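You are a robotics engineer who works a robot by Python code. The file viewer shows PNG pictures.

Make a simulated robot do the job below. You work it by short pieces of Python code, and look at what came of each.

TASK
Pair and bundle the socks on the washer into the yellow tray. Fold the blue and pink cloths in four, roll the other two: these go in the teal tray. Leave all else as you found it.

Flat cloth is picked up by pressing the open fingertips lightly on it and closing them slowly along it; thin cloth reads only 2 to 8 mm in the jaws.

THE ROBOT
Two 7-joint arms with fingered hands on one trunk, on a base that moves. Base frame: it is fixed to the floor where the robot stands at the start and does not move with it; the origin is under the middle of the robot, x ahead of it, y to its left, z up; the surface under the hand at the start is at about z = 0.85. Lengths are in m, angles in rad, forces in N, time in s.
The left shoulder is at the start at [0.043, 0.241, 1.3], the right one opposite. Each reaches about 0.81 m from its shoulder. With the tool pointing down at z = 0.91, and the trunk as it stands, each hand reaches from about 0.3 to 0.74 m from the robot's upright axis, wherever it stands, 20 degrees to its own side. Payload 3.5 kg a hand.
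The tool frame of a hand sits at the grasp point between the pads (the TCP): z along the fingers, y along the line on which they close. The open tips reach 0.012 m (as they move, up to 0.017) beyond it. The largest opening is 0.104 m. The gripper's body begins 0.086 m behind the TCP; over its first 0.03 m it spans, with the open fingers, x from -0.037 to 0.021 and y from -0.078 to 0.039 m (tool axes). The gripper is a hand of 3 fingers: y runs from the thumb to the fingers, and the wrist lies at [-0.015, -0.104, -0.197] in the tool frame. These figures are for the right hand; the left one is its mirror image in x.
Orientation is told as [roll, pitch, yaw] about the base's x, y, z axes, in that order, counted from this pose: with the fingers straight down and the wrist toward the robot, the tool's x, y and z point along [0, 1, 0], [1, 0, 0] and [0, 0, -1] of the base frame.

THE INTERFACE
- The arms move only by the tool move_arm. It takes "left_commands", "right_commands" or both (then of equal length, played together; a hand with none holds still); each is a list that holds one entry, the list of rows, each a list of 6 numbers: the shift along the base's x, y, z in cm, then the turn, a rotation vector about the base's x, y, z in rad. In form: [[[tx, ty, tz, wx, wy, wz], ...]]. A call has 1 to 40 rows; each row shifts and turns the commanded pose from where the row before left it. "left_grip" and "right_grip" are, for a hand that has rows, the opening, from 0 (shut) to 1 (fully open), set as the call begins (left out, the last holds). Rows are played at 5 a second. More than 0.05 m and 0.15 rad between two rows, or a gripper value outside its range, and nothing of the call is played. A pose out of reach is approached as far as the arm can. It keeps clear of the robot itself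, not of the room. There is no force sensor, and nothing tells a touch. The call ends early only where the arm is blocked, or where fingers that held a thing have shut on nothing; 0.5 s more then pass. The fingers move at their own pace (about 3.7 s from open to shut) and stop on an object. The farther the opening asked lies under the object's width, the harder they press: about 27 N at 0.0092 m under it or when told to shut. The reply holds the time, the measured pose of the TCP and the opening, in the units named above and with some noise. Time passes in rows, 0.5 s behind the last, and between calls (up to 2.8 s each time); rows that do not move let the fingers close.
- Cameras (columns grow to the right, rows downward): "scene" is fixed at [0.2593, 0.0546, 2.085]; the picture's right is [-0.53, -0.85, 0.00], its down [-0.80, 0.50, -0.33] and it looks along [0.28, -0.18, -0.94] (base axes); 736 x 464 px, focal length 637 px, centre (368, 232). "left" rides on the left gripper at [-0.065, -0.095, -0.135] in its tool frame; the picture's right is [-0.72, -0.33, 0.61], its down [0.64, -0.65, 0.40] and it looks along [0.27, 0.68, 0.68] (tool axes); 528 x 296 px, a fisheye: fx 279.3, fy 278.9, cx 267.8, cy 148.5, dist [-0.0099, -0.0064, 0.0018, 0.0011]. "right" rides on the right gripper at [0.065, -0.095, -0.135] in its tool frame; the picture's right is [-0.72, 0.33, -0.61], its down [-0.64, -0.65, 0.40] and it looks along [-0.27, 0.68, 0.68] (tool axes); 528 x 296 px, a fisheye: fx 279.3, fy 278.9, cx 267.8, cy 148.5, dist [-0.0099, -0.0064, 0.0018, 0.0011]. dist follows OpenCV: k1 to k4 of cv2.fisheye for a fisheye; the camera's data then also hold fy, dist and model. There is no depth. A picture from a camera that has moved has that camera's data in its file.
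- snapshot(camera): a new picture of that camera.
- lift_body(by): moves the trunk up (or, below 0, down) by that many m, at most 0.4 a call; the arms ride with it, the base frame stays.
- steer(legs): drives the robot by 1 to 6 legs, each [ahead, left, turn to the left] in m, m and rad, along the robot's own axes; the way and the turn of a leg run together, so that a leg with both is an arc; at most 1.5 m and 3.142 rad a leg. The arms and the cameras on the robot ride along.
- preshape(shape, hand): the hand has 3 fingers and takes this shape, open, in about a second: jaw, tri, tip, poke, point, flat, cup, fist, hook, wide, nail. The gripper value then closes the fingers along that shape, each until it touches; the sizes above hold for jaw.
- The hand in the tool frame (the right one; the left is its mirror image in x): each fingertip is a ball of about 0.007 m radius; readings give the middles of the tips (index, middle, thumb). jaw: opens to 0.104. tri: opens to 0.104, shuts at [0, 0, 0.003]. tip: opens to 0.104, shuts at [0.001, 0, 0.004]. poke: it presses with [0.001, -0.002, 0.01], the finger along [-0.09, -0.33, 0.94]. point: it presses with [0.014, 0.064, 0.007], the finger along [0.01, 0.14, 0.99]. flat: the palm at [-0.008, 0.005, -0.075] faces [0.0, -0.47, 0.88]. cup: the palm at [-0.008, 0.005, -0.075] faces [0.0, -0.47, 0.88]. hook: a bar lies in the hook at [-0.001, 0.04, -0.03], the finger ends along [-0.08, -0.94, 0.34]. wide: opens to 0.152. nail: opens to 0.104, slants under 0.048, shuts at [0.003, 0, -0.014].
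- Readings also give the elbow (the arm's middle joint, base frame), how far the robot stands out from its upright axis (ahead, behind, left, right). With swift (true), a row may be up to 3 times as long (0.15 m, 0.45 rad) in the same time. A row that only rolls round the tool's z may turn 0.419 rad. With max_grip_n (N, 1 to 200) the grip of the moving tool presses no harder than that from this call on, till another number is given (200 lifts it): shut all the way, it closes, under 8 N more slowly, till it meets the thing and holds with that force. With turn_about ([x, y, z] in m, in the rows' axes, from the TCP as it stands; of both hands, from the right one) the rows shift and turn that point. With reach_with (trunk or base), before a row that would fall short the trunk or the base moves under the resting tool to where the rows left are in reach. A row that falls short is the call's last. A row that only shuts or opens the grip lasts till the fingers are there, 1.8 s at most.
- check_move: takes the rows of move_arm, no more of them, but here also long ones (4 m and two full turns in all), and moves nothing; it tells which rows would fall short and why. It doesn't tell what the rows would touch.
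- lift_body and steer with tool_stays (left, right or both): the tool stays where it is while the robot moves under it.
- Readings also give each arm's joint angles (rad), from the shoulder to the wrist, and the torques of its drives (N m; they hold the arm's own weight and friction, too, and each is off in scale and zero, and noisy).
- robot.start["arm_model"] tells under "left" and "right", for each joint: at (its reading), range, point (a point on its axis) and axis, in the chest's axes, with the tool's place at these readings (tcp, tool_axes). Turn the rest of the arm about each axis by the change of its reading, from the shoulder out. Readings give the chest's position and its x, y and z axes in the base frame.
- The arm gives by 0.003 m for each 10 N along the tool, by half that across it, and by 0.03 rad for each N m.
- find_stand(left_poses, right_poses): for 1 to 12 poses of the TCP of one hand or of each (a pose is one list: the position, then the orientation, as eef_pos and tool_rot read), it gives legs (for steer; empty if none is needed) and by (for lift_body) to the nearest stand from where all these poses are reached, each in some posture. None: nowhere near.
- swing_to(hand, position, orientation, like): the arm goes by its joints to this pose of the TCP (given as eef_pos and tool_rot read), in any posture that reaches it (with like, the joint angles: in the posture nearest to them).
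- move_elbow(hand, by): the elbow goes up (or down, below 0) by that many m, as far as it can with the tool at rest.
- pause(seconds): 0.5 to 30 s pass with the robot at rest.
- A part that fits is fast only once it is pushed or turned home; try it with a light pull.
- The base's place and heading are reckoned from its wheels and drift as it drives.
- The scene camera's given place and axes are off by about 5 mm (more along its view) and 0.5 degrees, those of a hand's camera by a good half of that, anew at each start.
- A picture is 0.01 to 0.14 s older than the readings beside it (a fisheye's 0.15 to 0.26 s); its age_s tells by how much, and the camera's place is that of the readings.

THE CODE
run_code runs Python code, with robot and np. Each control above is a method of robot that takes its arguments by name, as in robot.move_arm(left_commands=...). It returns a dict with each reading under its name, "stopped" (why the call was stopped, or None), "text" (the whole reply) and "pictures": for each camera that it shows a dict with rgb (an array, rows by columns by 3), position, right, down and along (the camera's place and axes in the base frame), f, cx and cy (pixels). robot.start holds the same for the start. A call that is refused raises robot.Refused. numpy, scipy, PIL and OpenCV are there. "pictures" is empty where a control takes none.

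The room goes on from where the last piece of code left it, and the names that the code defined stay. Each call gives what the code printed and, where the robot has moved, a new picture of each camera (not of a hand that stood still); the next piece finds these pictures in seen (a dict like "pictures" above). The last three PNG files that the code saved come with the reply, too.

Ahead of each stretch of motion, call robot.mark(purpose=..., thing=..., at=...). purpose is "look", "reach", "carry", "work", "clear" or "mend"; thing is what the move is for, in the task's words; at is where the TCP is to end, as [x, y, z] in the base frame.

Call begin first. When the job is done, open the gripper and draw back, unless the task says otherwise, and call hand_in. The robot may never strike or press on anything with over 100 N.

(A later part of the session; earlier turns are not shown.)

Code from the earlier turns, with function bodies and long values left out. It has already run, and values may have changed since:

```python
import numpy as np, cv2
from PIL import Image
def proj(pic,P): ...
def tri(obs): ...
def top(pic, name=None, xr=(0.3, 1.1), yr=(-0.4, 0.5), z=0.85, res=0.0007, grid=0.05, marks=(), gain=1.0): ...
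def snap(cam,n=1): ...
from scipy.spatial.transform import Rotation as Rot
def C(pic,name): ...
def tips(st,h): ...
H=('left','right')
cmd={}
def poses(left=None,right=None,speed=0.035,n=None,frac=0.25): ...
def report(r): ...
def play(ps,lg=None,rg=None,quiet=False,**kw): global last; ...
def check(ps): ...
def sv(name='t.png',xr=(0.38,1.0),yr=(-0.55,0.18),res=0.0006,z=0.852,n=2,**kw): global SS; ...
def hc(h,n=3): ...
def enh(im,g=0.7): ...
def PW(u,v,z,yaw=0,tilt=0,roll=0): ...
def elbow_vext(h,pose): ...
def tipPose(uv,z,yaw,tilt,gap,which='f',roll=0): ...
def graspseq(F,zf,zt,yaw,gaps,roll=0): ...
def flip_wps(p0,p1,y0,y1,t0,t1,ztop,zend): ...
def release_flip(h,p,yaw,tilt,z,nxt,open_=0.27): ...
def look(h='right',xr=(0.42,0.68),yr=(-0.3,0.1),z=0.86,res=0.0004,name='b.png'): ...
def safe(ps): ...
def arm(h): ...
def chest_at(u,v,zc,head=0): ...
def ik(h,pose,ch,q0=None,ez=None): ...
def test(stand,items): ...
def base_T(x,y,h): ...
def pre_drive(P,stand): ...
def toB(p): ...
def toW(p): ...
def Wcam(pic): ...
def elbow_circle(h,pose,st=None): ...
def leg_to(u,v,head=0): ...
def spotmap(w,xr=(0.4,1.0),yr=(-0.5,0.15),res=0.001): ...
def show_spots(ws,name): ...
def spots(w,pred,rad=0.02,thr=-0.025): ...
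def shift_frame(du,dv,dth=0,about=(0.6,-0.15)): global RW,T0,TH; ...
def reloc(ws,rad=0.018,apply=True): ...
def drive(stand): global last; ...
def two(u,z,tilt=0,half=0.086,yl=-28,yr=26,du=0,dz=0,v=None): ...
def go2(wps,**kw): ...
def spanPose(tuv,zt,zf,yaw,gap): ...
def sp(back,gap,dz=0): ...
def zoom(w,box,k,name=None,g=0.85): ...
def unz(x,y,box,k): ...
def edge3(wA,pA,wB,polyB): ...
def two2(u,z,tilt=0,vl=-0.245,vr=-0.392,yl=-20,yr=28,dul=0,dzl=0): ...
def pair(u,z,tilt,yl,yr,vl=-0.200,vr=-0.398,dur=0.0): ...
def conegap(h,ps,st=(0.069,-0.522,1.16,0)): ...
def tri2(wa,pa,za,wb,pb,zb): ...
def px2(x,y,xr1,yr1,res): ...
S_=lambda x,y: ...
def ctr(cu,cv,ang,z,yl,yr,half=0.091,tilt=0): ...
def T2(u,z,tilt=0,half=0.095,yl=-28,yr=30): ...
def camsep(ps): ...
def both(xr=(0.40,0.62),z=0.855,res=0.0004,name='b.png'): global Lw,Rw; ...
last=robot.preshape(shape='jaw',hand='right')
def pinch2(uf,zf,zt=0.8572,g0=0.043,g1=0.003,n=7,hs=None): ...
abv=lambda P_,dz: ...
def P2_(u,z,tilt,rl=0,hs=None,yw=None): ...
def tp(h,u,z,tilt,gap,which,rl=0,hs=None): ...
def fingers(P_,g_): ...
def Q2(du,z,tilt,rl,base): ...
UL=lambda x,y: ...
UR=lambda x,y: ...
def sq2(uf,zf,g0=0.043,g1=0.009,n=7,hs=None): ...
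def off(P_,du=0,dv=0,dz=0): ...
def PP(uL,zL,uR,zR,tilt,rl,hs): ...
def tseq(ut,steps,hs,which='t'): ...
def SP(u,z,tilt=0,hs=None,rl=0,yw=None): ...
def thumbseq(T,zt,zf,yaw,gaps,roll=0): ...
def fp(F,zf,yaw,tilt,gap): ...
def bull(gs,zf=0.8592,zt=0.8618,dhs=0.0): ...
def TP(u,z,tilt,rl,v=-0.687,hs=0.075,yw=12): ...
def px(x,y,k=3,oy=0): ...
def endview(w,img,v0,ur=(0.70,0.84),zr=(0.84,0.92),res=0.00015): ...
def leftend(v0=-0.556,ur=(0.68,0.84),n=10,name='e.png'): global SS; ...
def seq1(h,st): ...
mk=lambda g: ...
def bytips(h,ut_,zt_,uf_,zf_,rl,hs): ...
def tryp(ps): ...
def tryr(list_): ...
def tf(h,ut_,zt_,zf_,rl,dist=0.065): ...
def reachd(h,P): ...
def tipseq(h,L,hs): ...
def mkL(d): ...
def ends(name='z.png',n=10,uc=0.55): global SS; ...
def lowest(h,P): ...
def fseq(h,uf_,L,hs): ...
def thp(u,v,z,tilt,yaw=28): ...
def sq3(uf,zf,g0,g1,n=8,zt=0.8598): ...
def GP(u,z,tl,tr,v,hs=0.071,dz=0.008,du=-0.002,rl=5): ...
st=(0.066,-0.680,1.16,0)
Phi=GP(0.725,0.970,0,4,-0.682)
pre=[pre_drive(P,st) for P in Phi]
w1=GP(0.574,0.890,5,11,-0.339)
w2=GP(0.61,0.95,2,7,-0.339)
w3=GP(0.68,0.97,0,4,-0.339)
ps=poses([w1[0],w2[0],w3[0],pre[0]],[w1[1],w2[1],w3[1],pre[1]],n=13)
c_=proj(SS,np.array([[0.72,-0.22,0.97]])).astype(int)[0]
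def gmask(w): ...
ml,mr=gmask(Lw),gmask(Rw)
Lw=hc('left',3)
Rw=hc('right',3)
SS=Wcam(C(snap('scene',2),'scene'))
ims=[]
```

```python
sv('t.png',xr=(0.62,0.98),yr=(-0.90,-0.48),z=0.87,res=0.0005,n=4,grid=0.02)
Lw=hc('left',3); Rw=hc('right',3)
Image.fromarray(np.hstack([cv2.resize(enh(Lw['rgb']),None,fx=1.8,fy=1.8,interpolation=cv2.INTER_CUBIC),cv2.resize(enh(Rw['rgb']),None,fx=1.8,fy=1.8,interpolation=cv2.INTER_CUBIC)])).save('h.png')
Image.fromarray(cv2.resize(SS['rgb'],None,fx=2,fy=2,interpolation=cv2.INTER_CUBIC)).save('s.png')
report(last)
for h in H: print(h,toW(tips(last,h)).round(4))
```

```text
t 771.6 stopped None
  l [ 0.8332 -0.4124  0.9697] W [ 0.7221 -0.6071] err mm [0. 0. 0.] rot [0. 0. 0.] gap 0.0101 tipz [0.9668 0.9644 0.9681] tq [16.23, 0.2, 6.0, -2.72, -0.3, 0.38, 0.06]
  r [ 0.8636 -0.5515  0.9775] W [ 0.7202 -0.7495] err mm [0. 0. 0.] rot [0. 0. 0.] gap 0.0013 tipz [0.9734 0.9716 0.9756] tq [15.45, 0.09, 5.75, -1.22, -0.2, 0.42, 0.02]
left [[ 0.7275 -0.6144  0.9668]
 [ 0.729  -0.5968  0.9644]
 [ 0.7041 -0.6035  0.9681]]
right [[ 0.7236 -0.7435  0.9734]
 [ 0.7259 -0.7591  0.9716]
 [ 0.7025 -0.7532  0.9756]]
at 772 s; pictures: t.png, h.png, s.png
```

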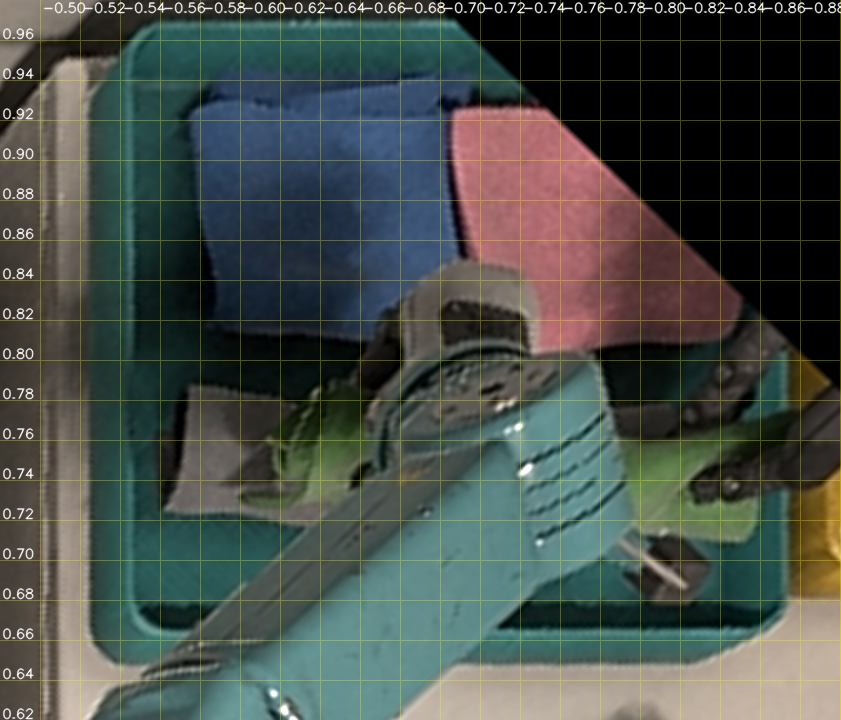

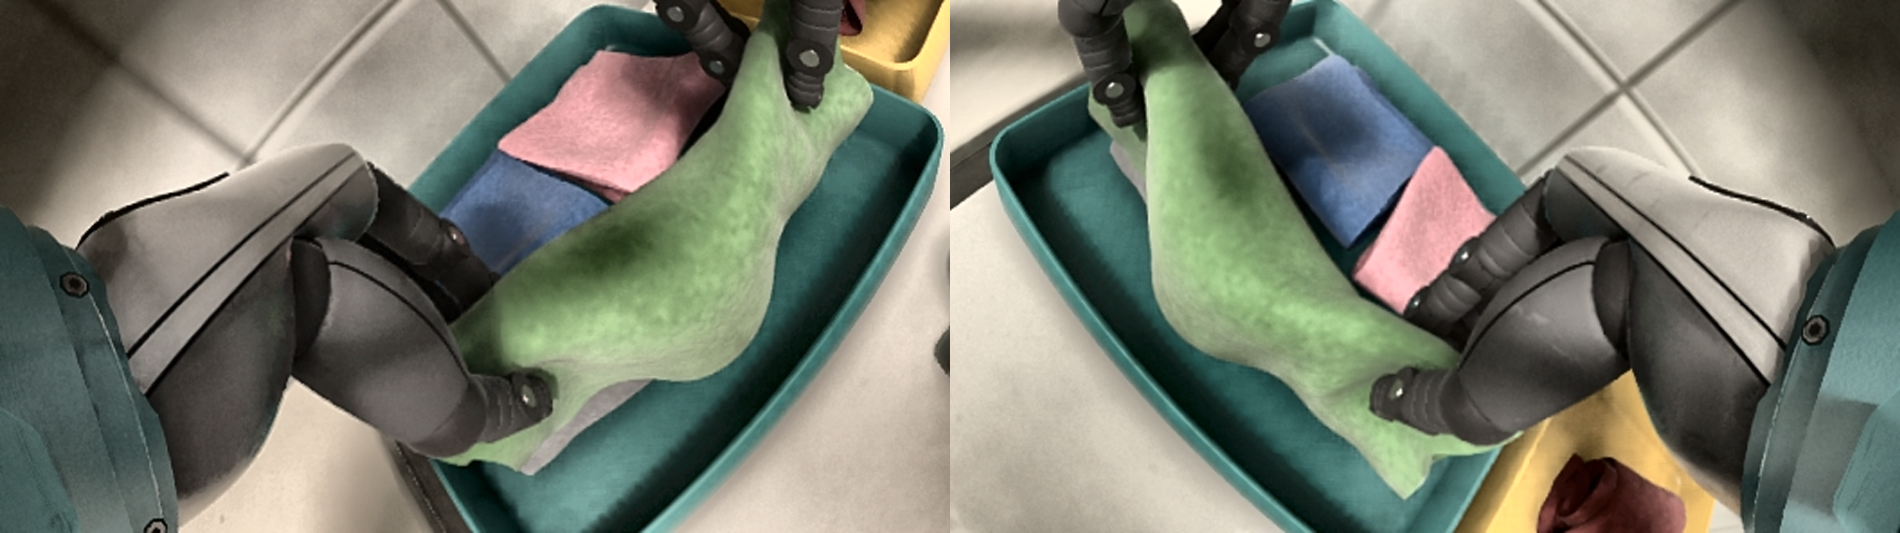

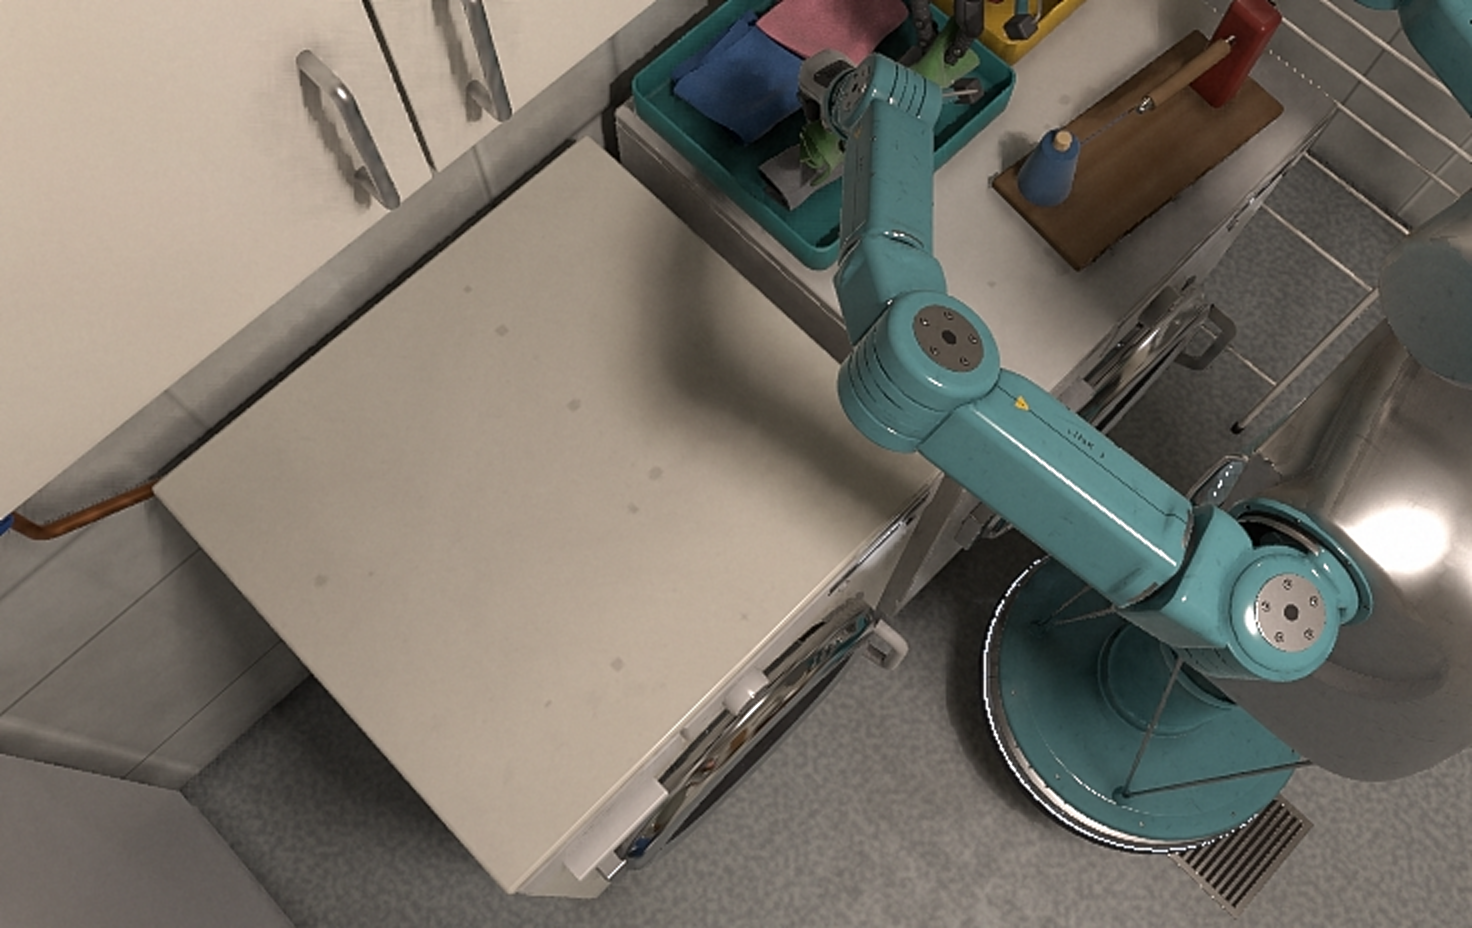

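```python
V=-0.688
W1=GP(0.714,0.930,2,5,V,hs=0.072); W2=GP(0.706,0.908,5,7,V,hs=0.073); W3=GP(0.701,0.893,8,9,V,hs=0.074,dz=0.007)
ps=poses([W1[0],W2[0],W3[0]],[W1[1],W2[1],W3[1]],n=12)
print(check(ps), camsep(ps), [round(reachd(h,ps[h][-1]),3) for h in H])
safe(ps)
robot.mark(purpose='carry',thing='green cloth roll',at=list(W3[0][0]))
play(ps)
def hh(name='h.png',k=1.8):
    global Lw,Rw
    Lw=hc('left',3); Rw=hc('right',3)
    Image.fromarray(np.hstack([cv2.resize(enh(w['rgb']),None,fx=k,fy=k,interpolation=cv2.INTER_CUBIC) for w in (Lw,Rw)])).save(name)
hh()
sv('t.png',xr=(0.62,0.86),yr=(-0.90,-0.48),z=0.87,res=0.0004,n=4,grid=0.02)
for h in H: print(h,toW(tips(last,h)).round(4))
```

```text
every row is in reach
left fingertips at the last pose, as now bent (base frame): [[0.821, -0.43, 0.89], [0.818, -0.412, 0.888], [0.796, -0.424, 0.894]]
right fingertips at the last pose, as now bent (base frame): [[0.847, -0.561, 0.895], [0.853, -0.576, 0.894], [0.829, -0.576, 0.9]] 0.07525574573925828 [np.float64(0.512), np.float64(0.51)]
t 775.0 stopped None
  l [ 0.8142 -0.4232  0.8936] W [ 0.7012 -0.6133] err mm [0.  0.7 0.6] rot [ 0.     0.003 -0.002] gap 0.0088 tipz [0.8903 0.8885 0.8935] tq [16.84, 0.7, 5.55, -2.12, -0.18, 0.19, 0.0]
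  r [ 0.8459 -0.5678  0.9003] W [ 0.6993 -0.7613] err mm [0.1 0.7 0.3] rot [ 0.001 -0.005 -0.003] gap 0.0013 tipz [0.8959 0.8941 0.8999] tq [15.4, 0.32, 5.67, -0.86, -0.19, 0.22, -0.02]
  rows 12 wall 22 s
left [[ 0.7055 -0.6209  0.8903]
 [ 0.706  -0.6035  0.8885]
 [ 0.6818 -0.6087  0.8935]]
right [[ 0.7018 -0.7555  0.8959]
 [ 0.7045 -0.771   0.8941]
 [ 0.6815 -0.7651  0.8999]]
at 775 s; pictures: scene, right, left, h.png, t.png
```

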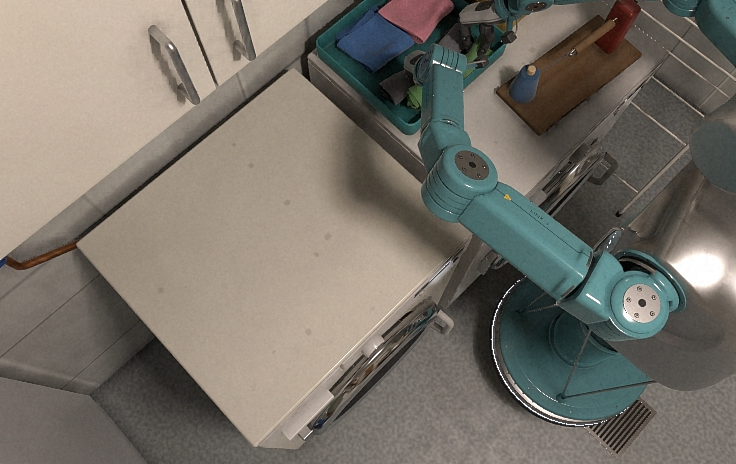

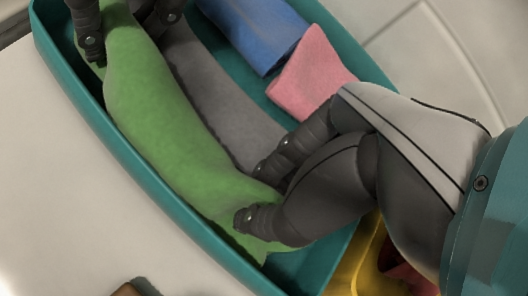

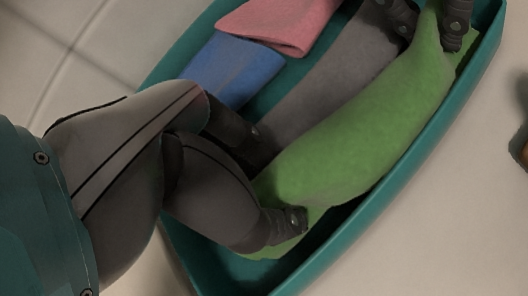

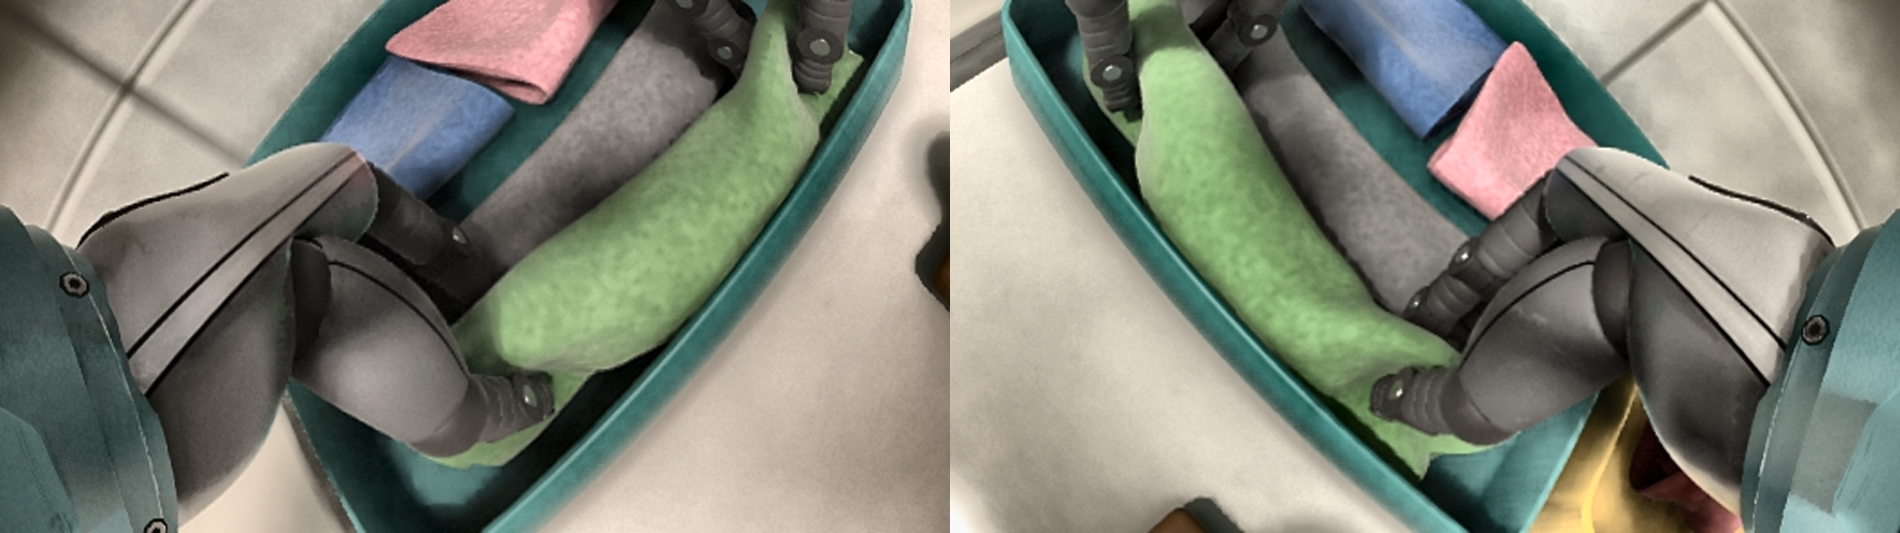

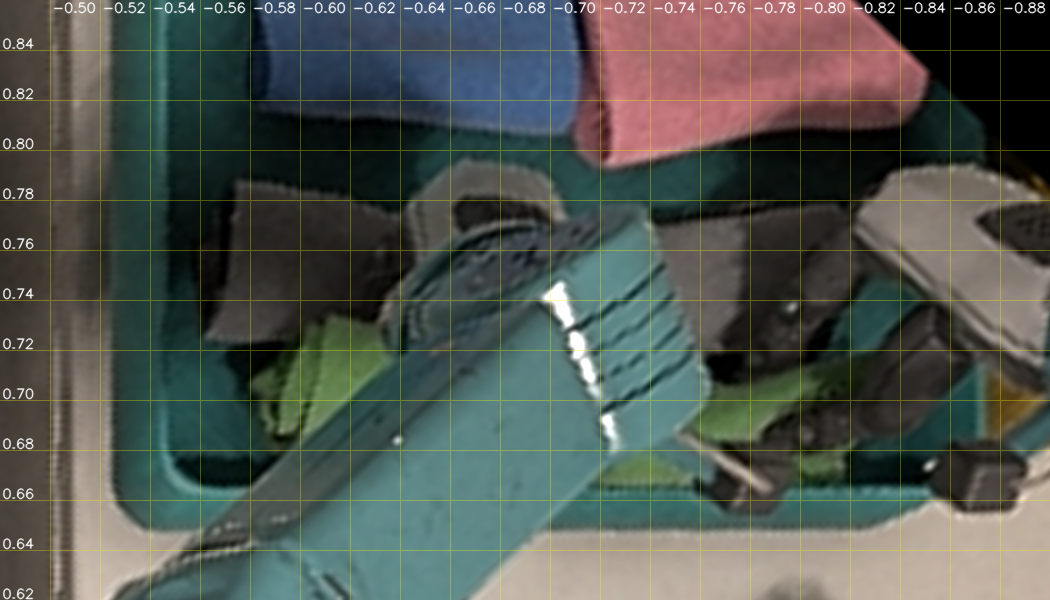

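```python
W4=GP(0.701,0.875,8,9,V,hs=0.074,dz=0.005,du=0.0)
ps=poses([W4[0]],[W4[1]],n=6)
print(check(ps), camsep(ps), [round(reachd(h,ps[h][-1]),3) for h in H])
safe(ps)
robot.mark(purpose='carry',thing='green cloth roll',at=list(W4[0][0]))
play(ps)
hh()
sv('t.png',xr=(0.62,0.86),yr=(-0.90,-0.48),z=0.87,res=0.0004,n=4,grid=0.02)
for h in H: print(h,toW(tips(last,h)).round(4))
```

```text
every row is in reach
left fingertips at the last pose, as now bent (base frame): [[0.82, -0.43, 0.872], [0.817, -0.413, 0.87], [0.795, -0.424, 0.875]]
right fingertips at the last pose, as now bent (base frame): [[0.848, -0.561, 0.876], [0.855, -0.576, 0.874], [0.831, -0.575, 0.881]] 0.07510484930817343 [np.float64(0.515), np.float64(0.514)]
t 776.5 stopped None
  l [ 0.8145 -0.4236  0.8758] W [ 0.7014 -0.6138] err mm [0.3 0.3 0.8] rot [ 0.     0.003 -0.002] gap 0.0088 tipz [0.8725 0.8707 0.8757] tq [15.66, 0.13, 5.06, -2.45, -0.27, 0.28, 0.0]
  r [ 0.8474 -0.5677  0.8811] W [ 0.7007 -0.7616] err mm [-0.3  0.4  1.1] rot [ 0.001 -0.005 -0.003] gap 0.0013 tipz [0.8767 0.8749 0.8807] tq [14.54, 0.5, 5.22, -1.17, -0.3, 0.22, -0.05]
  rows 6 wall 9 s
left [[ 0.7057 -0.6214  0.8725]
 [ 0.7062 -0.6039  0.8707]
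 [ 0.682  -0.6091  0.8757]]
right [[ 0.7033 -0.7558  0.8767]
 [ 0.7059 -0.7713  0.8749]
 [ 0.683  -0.7653  0.8807]]
at 777 s; pictures: scene, right, left, h.png, t.png
```

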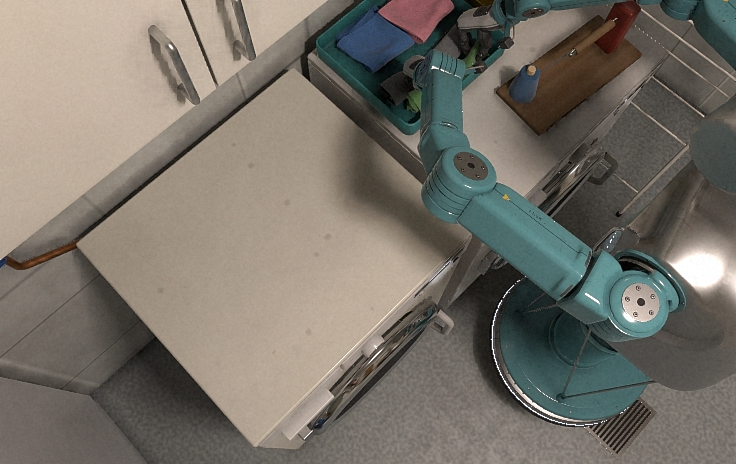

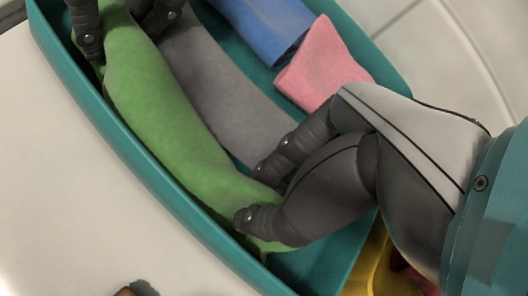

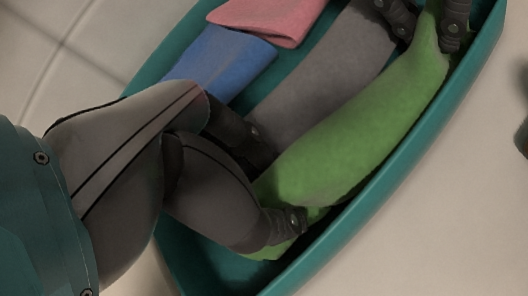

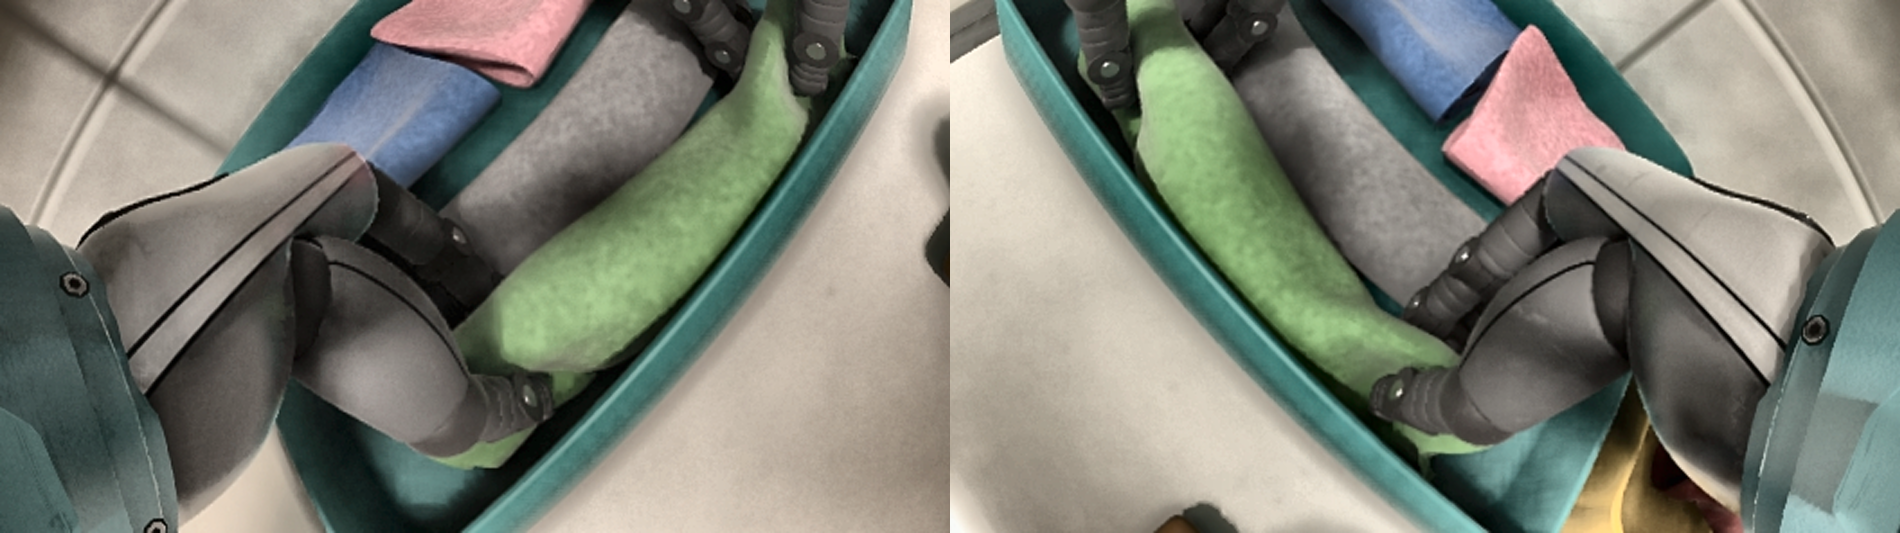

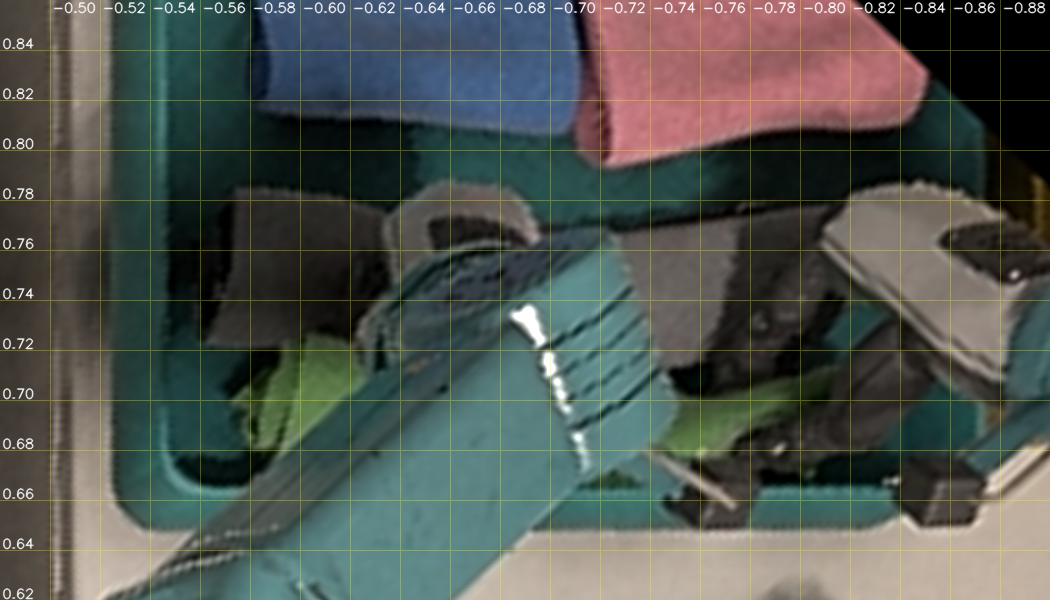

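```python
vc=-0.688; hs_=0.0755
for h,p in (('left',(0.682,0.8757,0.706,0.8716,5)),('right',(0.683,0.8807,0.7046,0.8758,5))):
    P_,g_,t_=bytips(h,*p,hs_); print(h,toW(P_[0]).round(4),toW(cmd[h][0]).round(4),round(g_,4),round(t_,1),np.degrees(Rot.from_matrix(P_[1]@cmd[h][1].T).magnitude()).round(1))
LL=[(0.682,0.8775,0.709,0.8715,5),(0.682,0.8805,0.713,0.872,5),(0.681,0.8845,0.716,0.873,5),(0.680,0.889,0.7185,0.875,5),(0.6795,0.893,0.7185,0.878,5),(0.6795,0.896,0.7185,0.880,5)]
LR=[(0.683,0.8815,0.705,0.876,5),(0.683,0.883,0.708,0.876,5),(0.682,0.8855,0.7115,0.876,5),(0.681,0.889,0.715,0.8765,5),(0.680,0.893,0.718,0.878,5),(0.6795,0.896,0.7185,0.880,5)]
pl,gl,tl=tipseq('left',LL,hs_); pr,gr,tr_=tipseq('right',LR,hs_)
print(gl,tl,gr,tr_)
ps={'left':pl,'right':pr}
print(check(ps), camsep(ps), [round(reachd(h,ps[h][-1]),3) for h in H])
for h in H: print([toW(p[0]).round(4).tolist() for p in ps[h]])
```

```text
left [ 0.6946 -0.6098  0.8771] [ 0.701 -0.614  0.875] 0.0109 9.5 1.5
right [ 0.6946 -0.7659  0.8817] [ 0.701 -0.762  0.88 ] 0.0086 12.5 3.5
0.028961834504517663 [np.float64(12.3), np.float64(15.0), np.float64(17.8), np.float64(19.6), np.float64(20.6), np.float64(21.9)] 0.028961834504517663 [np.float64(13.7), np.float64(15.3), np.float64(17.5), np.float64(19.8), np.float64(21.1), np.float64(21.9)]
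every row is in reach
left fingertips at the last pose, as now bent (base frame): [[0.817, -0.425, 0.887], [0.814, -0.408, 0.886], [0.793, -0.419, 0.896]]
right fingertips at the last pose, as now bent (base frame): [[0.848, -0.568, 0.886], [0.854, -0.582, 0.885], [0.832, -0.581, 0.896]] 0.07064630307723134 [np.float64(0.561), np.float64(0.558)]
[[0.6963, -0.6095, 0.8779], [0.6984, -0.6091, 0.8796], [0.6996, -0.6087, 0.8821], [0.7005, -0.6084, 0.8853], [0.7003, -0.6083, 0.8888], [0.7003, -0.6083, 0.8912]]
[[0.6949, -0.766, 0.8821], [0.6965, -0.7663, 0.8829], [0.6978, -0.7667, 0.8841], [0.6992, -0.7672, 0.886], [0.7003, -0.7676, 0.8888], [0.7003, -0.7677, 0.8912]]
at 777 s; pictures: scene
```

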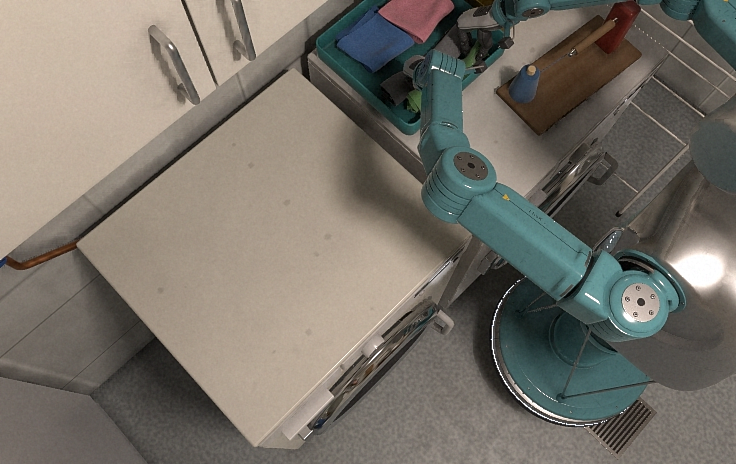

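```python
zl=[0.8765,0.8785,0.8815,0.885,0.8885,0.891]; zr=[0.881,0.882,0.8835,0.886,0.8888,0.8912]
tl=[10,13,16,18.5,20,21]; tr_=[10.5,13,16,18.5,20,21]
pl=[PW(0.7005,V+0.074,z,-12,t,-5) for z,t in zip(zl,tl)]
pr=[PW(0.7005,V-0.074,z,12,t,5) for z,t in zip(zr,tr_)]
ps={'left':pl,'right':pr}
safe(ps); print(camsep(ps))
robot.mark(purpose='clear',thing='green cloth roll',at=list(pl[-1][0]))
play(ps,0.030/0.104,0.030/0.104,max_grip_n=20)
hh()
sv('t.png',xr=(0.62,0.86),yr=(-0.90,-0.48),z=0.87,res=0.0004,n=4,grid=0.02)
for h in H: print(h,toW(tips(last,h)).round(4))
```

```text
0.060337224819940825
t 778.2 stopped None
  l [ 0.8133 -0.4238  0.892 ] W [ 0.7002 -0.6137] err mm [-0.4  0.2  1. ] rot [-0.002  0.003 -0.002] gap 0.0291 tipz [0.8814 0.8792 0.8974] tq [16.75, -0.22, 4.49, -2.28, 0.03, 0.17, -0.03]
  r [ 0.8472 -0.5673  0.8918] W [ 0.7006 -0.7611] err mm [-0.1  0.9  0.6] rot [0.004 0.    0.   ] gap 0.0307 tipz [0.8814 0.8805 0.8967] tq [15.62, 0.04, 4.39, -0.5, -0.04, 0.25, 0.05]
  rows 6 wall 12 s
left [[ 0.7181 -0.6236  0.8814]
 [ 0.7206 -0.6067  0.8792]
 [ 0.6781 -0.6097  0.8974]]
right [[ 0.7195 -0.7508  0.8814]
 [ 0.7221 -0.7673  0.8805]
 [ 0.6777 -0.7652  0.8967]]
at 778 s; pictures: scene, right, left, h.png, t.png
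```

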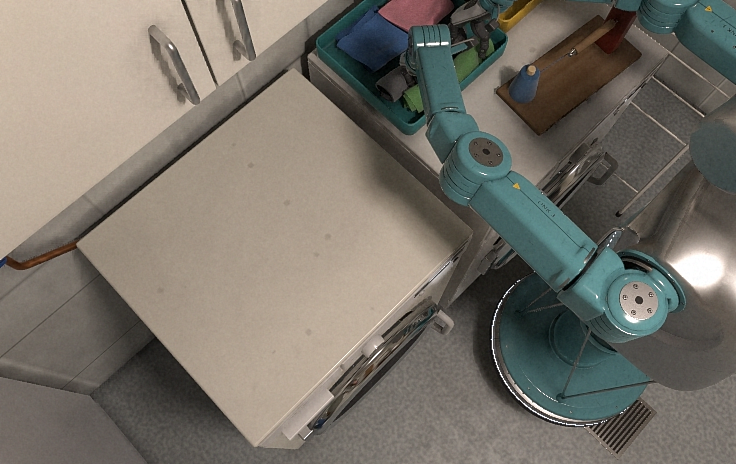

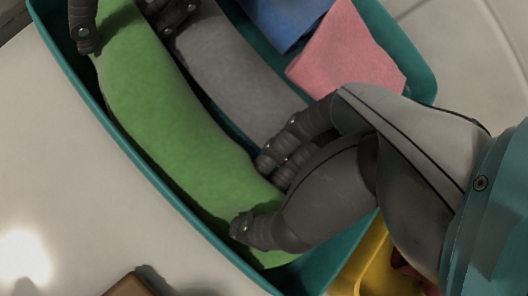

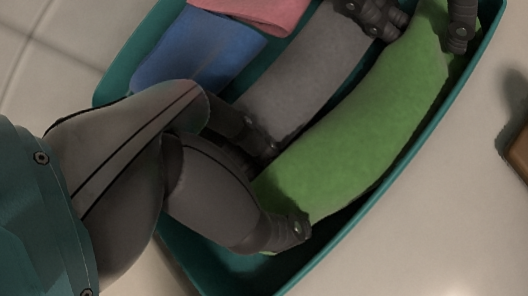

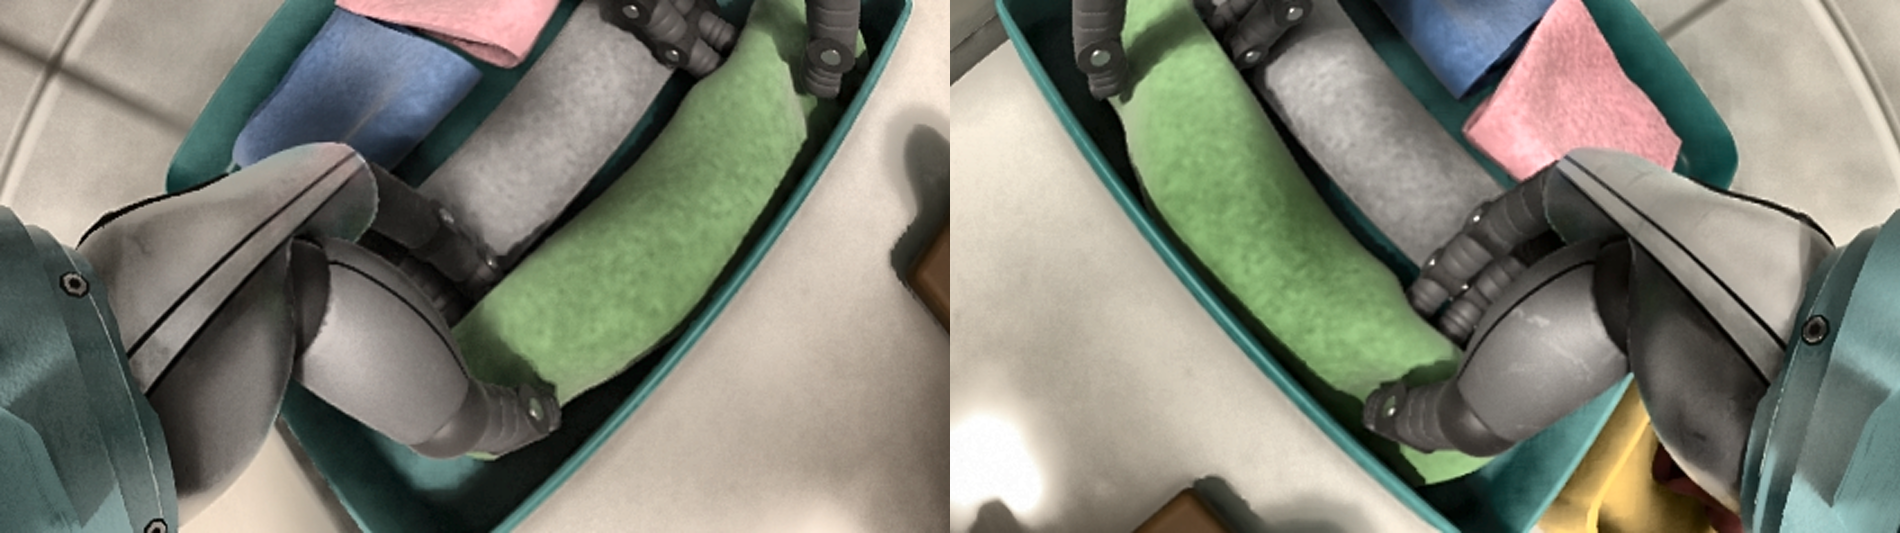

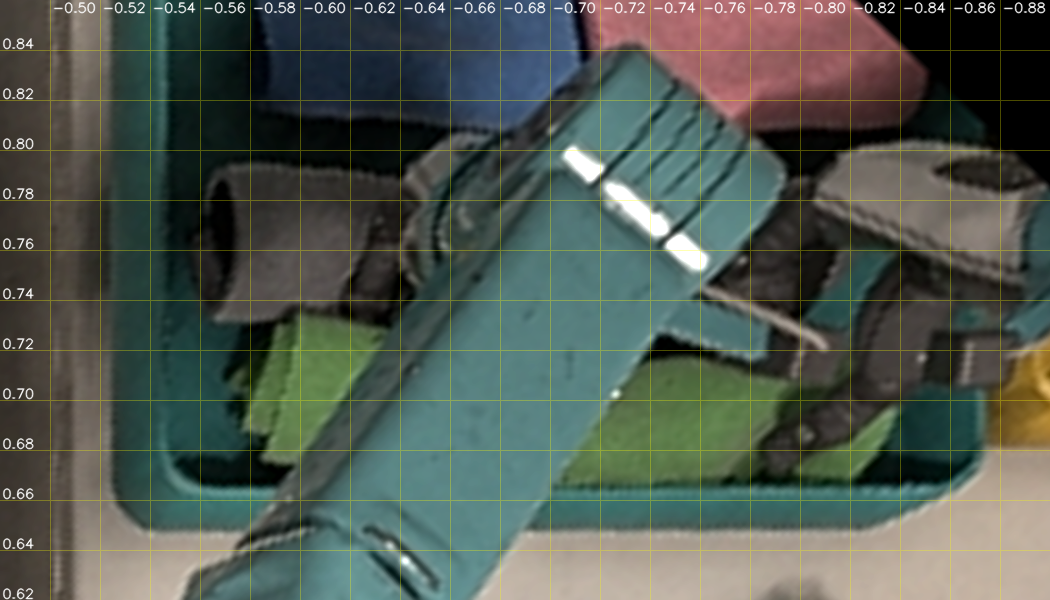

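```python
A=[(PW(0.703,V+0.074,0.905,-12,21,-5),PW(0.703,V-0.074,0.905,12,21,5)),
   (PW(0.705,V+0.074,0.928,-12,18,-5),PW(0.705,V-0.074,0.928,12,18,5)),
   (PW(0.715,V+0.085,0.985,-12,6,-5),PW(0.715,V-0.085,0.985,12,6,5))]
ps=poses([a[0] for a in A],[a[1] for a in A],n=12)
safe(ps); print(camsep(ps),[round(max(reachd(h,p) for p in ps[h]),3) for h in H])
print([toW(p[0])[2].round(4) for p in ps['left']])
robot.mark(purpose='clear',thing='green cloth roll',at=list(A[-1][0][0]))
play(ps)
hh()
sv('t.png',xr=(0.62,0.86),yr=(-0.90,-0.48),z=0.87,res=0.0004,n=4,grid=0.02)
for h in H: print(h,toW(tips(last,h)).round(4))
```

```text
0.06033691305922705 [np.float64(0.56), np.float64(0.557)]
[np.float64(0.894), np.float64(0.9002), np.float64(0.9097), np.float64(0.9194), np.float64(0.9291), np.float64(0.9386), np.float64(0.9481), np.float64(0.9575), np.float64(0.9669), np.float64(0.9761), np.float64(0.9821), np.float64(0.985)]
t 781.0 stopped None
  l [ 0.8254 -0.41    0.9852] W [ 0.7151 -0.603 ] err mm [0.1 0.  0.2] rot [-0.004  0.005 -0.001] gap 0.0291 tipz [0.98   0.9776 0.9847] tq [16.38, -0.23, 6.22, -2.78, -0.13, 0.34, 0.01]
  r [ 0.8635 -0.5757  0.9853] W [ 0.7146 -0.773 ] err mm [-0.4 -0.1  0.3] rot [-0.  0. -0.] gap 0.0307 tipz [0.9805 0.9794 0.984 ] tq [15.29, 0.34, 5.65, -1.13, -0.14, 0.39, 0.02]
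  rows 12 wall 10 s
left [[ 0.735  -0.6134  0.98  ]
 [ 0.7381 -0.5966  0.9776]
 [ 0.6924 -0.5989  0.9847]]
right [[ 0.7355 -0.7623  0.9805]
 [ 0.7382 -0.7788  0.9794]
 [ 0.6912 -0.7771  0.984 ]]
at 781 s; pictures: scene, right, left, h.png, t.png
```

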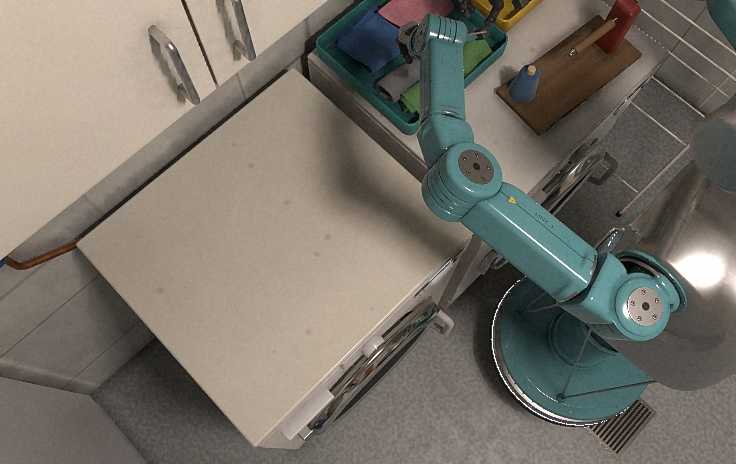

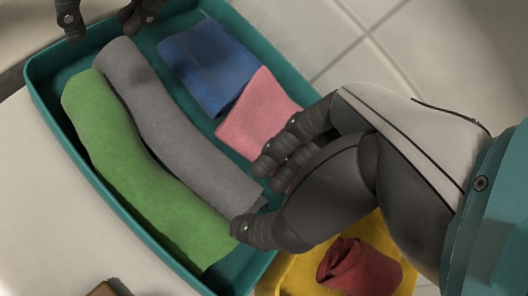

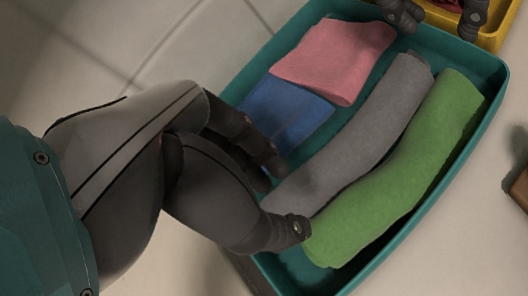

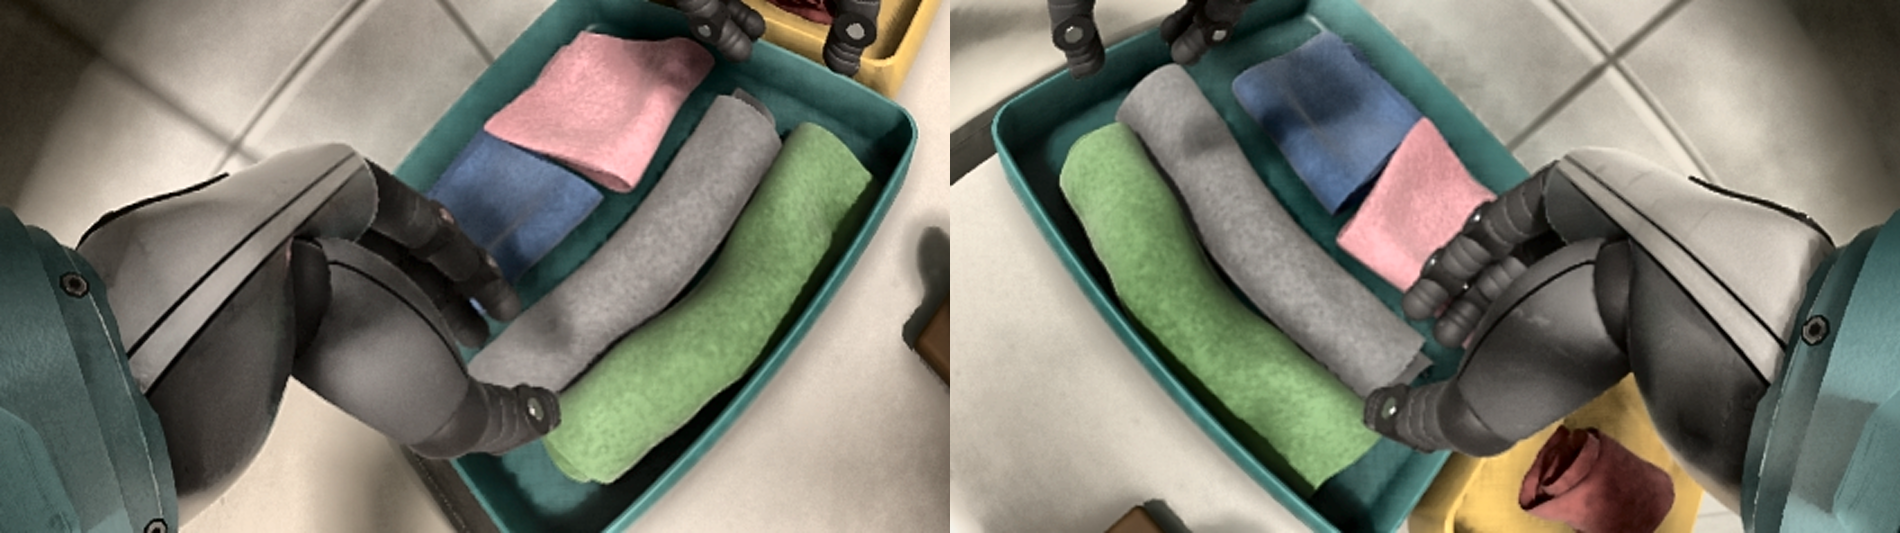

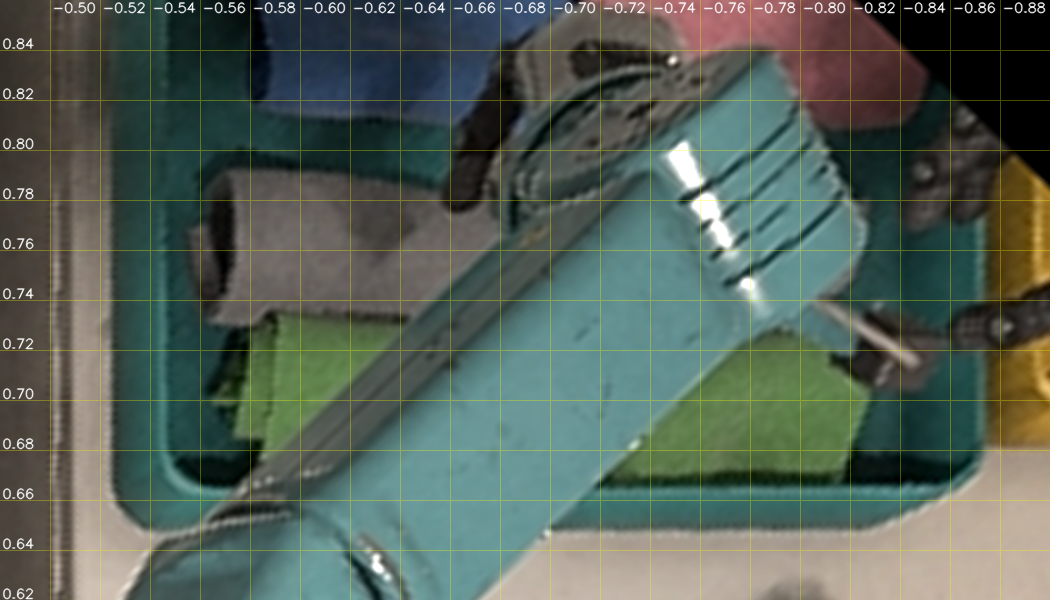

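```python
A=[(PW(0.70,-0.58,1.04,-10,2,-3),PW(0.70,-0.79,1.05,10,2,3)),
   (PW(0.61,-0.53,1.075,-5,-3,0),PW(0.62,-0.82,1.10,5,-3,0)),
   (PW(0.49,-0.47,1.085,0,-8,0),PW(0.52,-0.85,1.115,0,-8,0))]
ps=poses([a[0] for a in A],[a[1] for a in A],n=16)
print(check(ps)); print(camsep(ps),[round(max(reachd(h,p) for p in ps[h]),3) for h in H])
print([w.tolist() for w in conegap('right',ps['right'])])
print([round(elbow_vext('right',p),3) for p in ps['right']])
print({k:(toW(np.array(v)).round(3) if 'elbow' in k else v) for k,v in last.items() if 'elbow' in k or 'chest' in k})
```

```text
every row is in reach
left fingertips at the last pose, as now bent (base frame): [[0.599, -0.332, 1.084], [0.595, -0.316, 1.084], [0.554, -0.337, 1.079]]
right fingertips at the last pose, as now bent (base frame): [[0.713, -0.683, 1.115], [0.715, -0.7, 1.116], [0.668, -0.7, 1.109]]
0.10179842025967631 [np.float64(0.512), np.float64(0.509)]
[[0.638, -0.823, 1.197], [0.634, -0.824, 1.209], [0.625, -0.827, 1.227], [0.613, -0.83, 1.245], [0.599, -0.834, 1.258], [0.578, -0.837, 1.27], [0.554, -0.84, 1.28], [0.529, -0.843, 1.288], [0.506, -0.845, 1.292], [0.485, -0.849, 1.294], [0.464, -0.853, 1.296], [0.443, -0.857, 1.297], [0.422, -0.86, 1.297], [0.406, -0.863, 1.297], [0.395, -0.864, 1.296], [0.39, -0.865, 1.296]]
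[np.float64(-1.007), np.float64(-1.011), np.float64(-1.018), np.float64(-1.027), np.float64(-1.038), np.float64(-1.051), np.float64(-1.065), np.float64(-1.077), np.float64(-1.088), np.float64(-1.099), np.float64(-1.108), np.float64(-1.117), np.float64(-1.124), np.float64(-1.13), np.float64(-1.133), np.float64(-1.135)]
{'left_elbow': array([ 0.43 , -0.374,  1.23 ]), 'right_elbow': array([ 0.427, -1.004,  1.191]), 'chest position': [0.2628, -0.6159, 1.1647], 'chest axes': [[0.962, 0.2192, -0.1628], [-0.2221, 0.975, 0.0001], [0.1588, 0.0361, 0.9867]]}
at 781 s; pictures: scene
```

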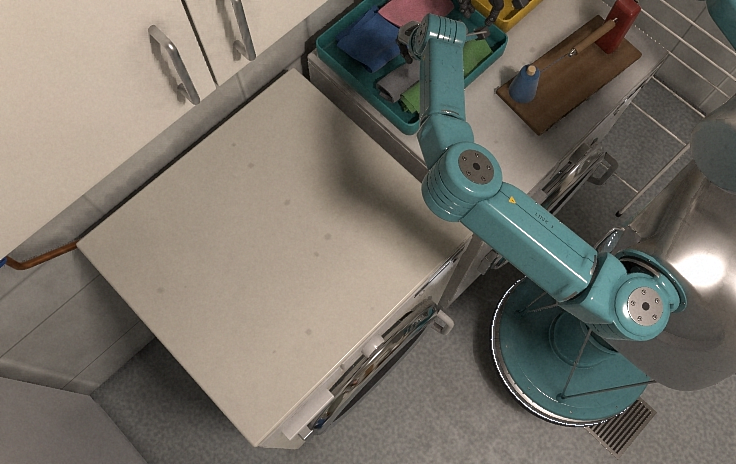

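```python
A=[(PW(0.70,-0.58,1.04,-10,2,-3),PW(0.705,-0.765,1.04,12,2,3)),
   (PW(0.61,-0.52,1.075,-5,-3,0),PW(0.655,-0.745,1.085,12,-3,0)),
   (PW(0.50,-0.45,1.085,0,-8,0),PW(0.575,-0.715,1.11,14,-8,0))]
ps=poses([a[0] for a in A],[a[1] for a in A],n=16)
print(check(ps)); print(camsep(ps),[round(max(reachd(h,p) for p in ps[h]),3) for h in H])
print([w.tolist() for w in conegap('right',ps['right'])])
print([float(round(elbow_vext('right',p),3)) for p in ps['right']])
safe(ps); print('ok')
```

```text
every row is in reach
left fingertips at the last pose, as now bent (base frame): [[0.604, -0.311, 1.084], [0.601, -0.294, 1.084], [0.56, -0.315, 1.079]]
right fingertips at the last pose, as now bent (base frame): [[0.732, -0.535, 1.11], [0.739, -0.55, 1.111], [0.694, -0.561, 1.104]]
0.0999781083689953 [np.float64(0.512), np.float64(0.51)]
[[0.638, -0.821, 1.196], [0.634, -0.818, 1.208], [0.627, -0.815, 1.223], [0.616, -0.81, 1.239], [0.605, -0.805, 1.25], [0.592, -0.8, 1.259], [0.577, -0.795, 1.266], [0.562, -0.789, 1.272], [0.546, -0.783, 1.276], [0.531, -0.78, 1.281], [0.515, -0.776, 1.284], [0.498, -0.772, 1.287], [0.481, -0.768, 1.289], [0.467, -0.765, 1.29], [0.457, -0.762, 1.291], [0.452, -0.761, 1.291]]
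[-1.005, -1.006, -1.008, -1.011, -1.014, -1.017, -1.021, -1.024, -1.026, -1.029, -1.032, -1.034, -1.035, -1.035, -1.035, -1.035]
ok
at 781 s; pictures: scene
```

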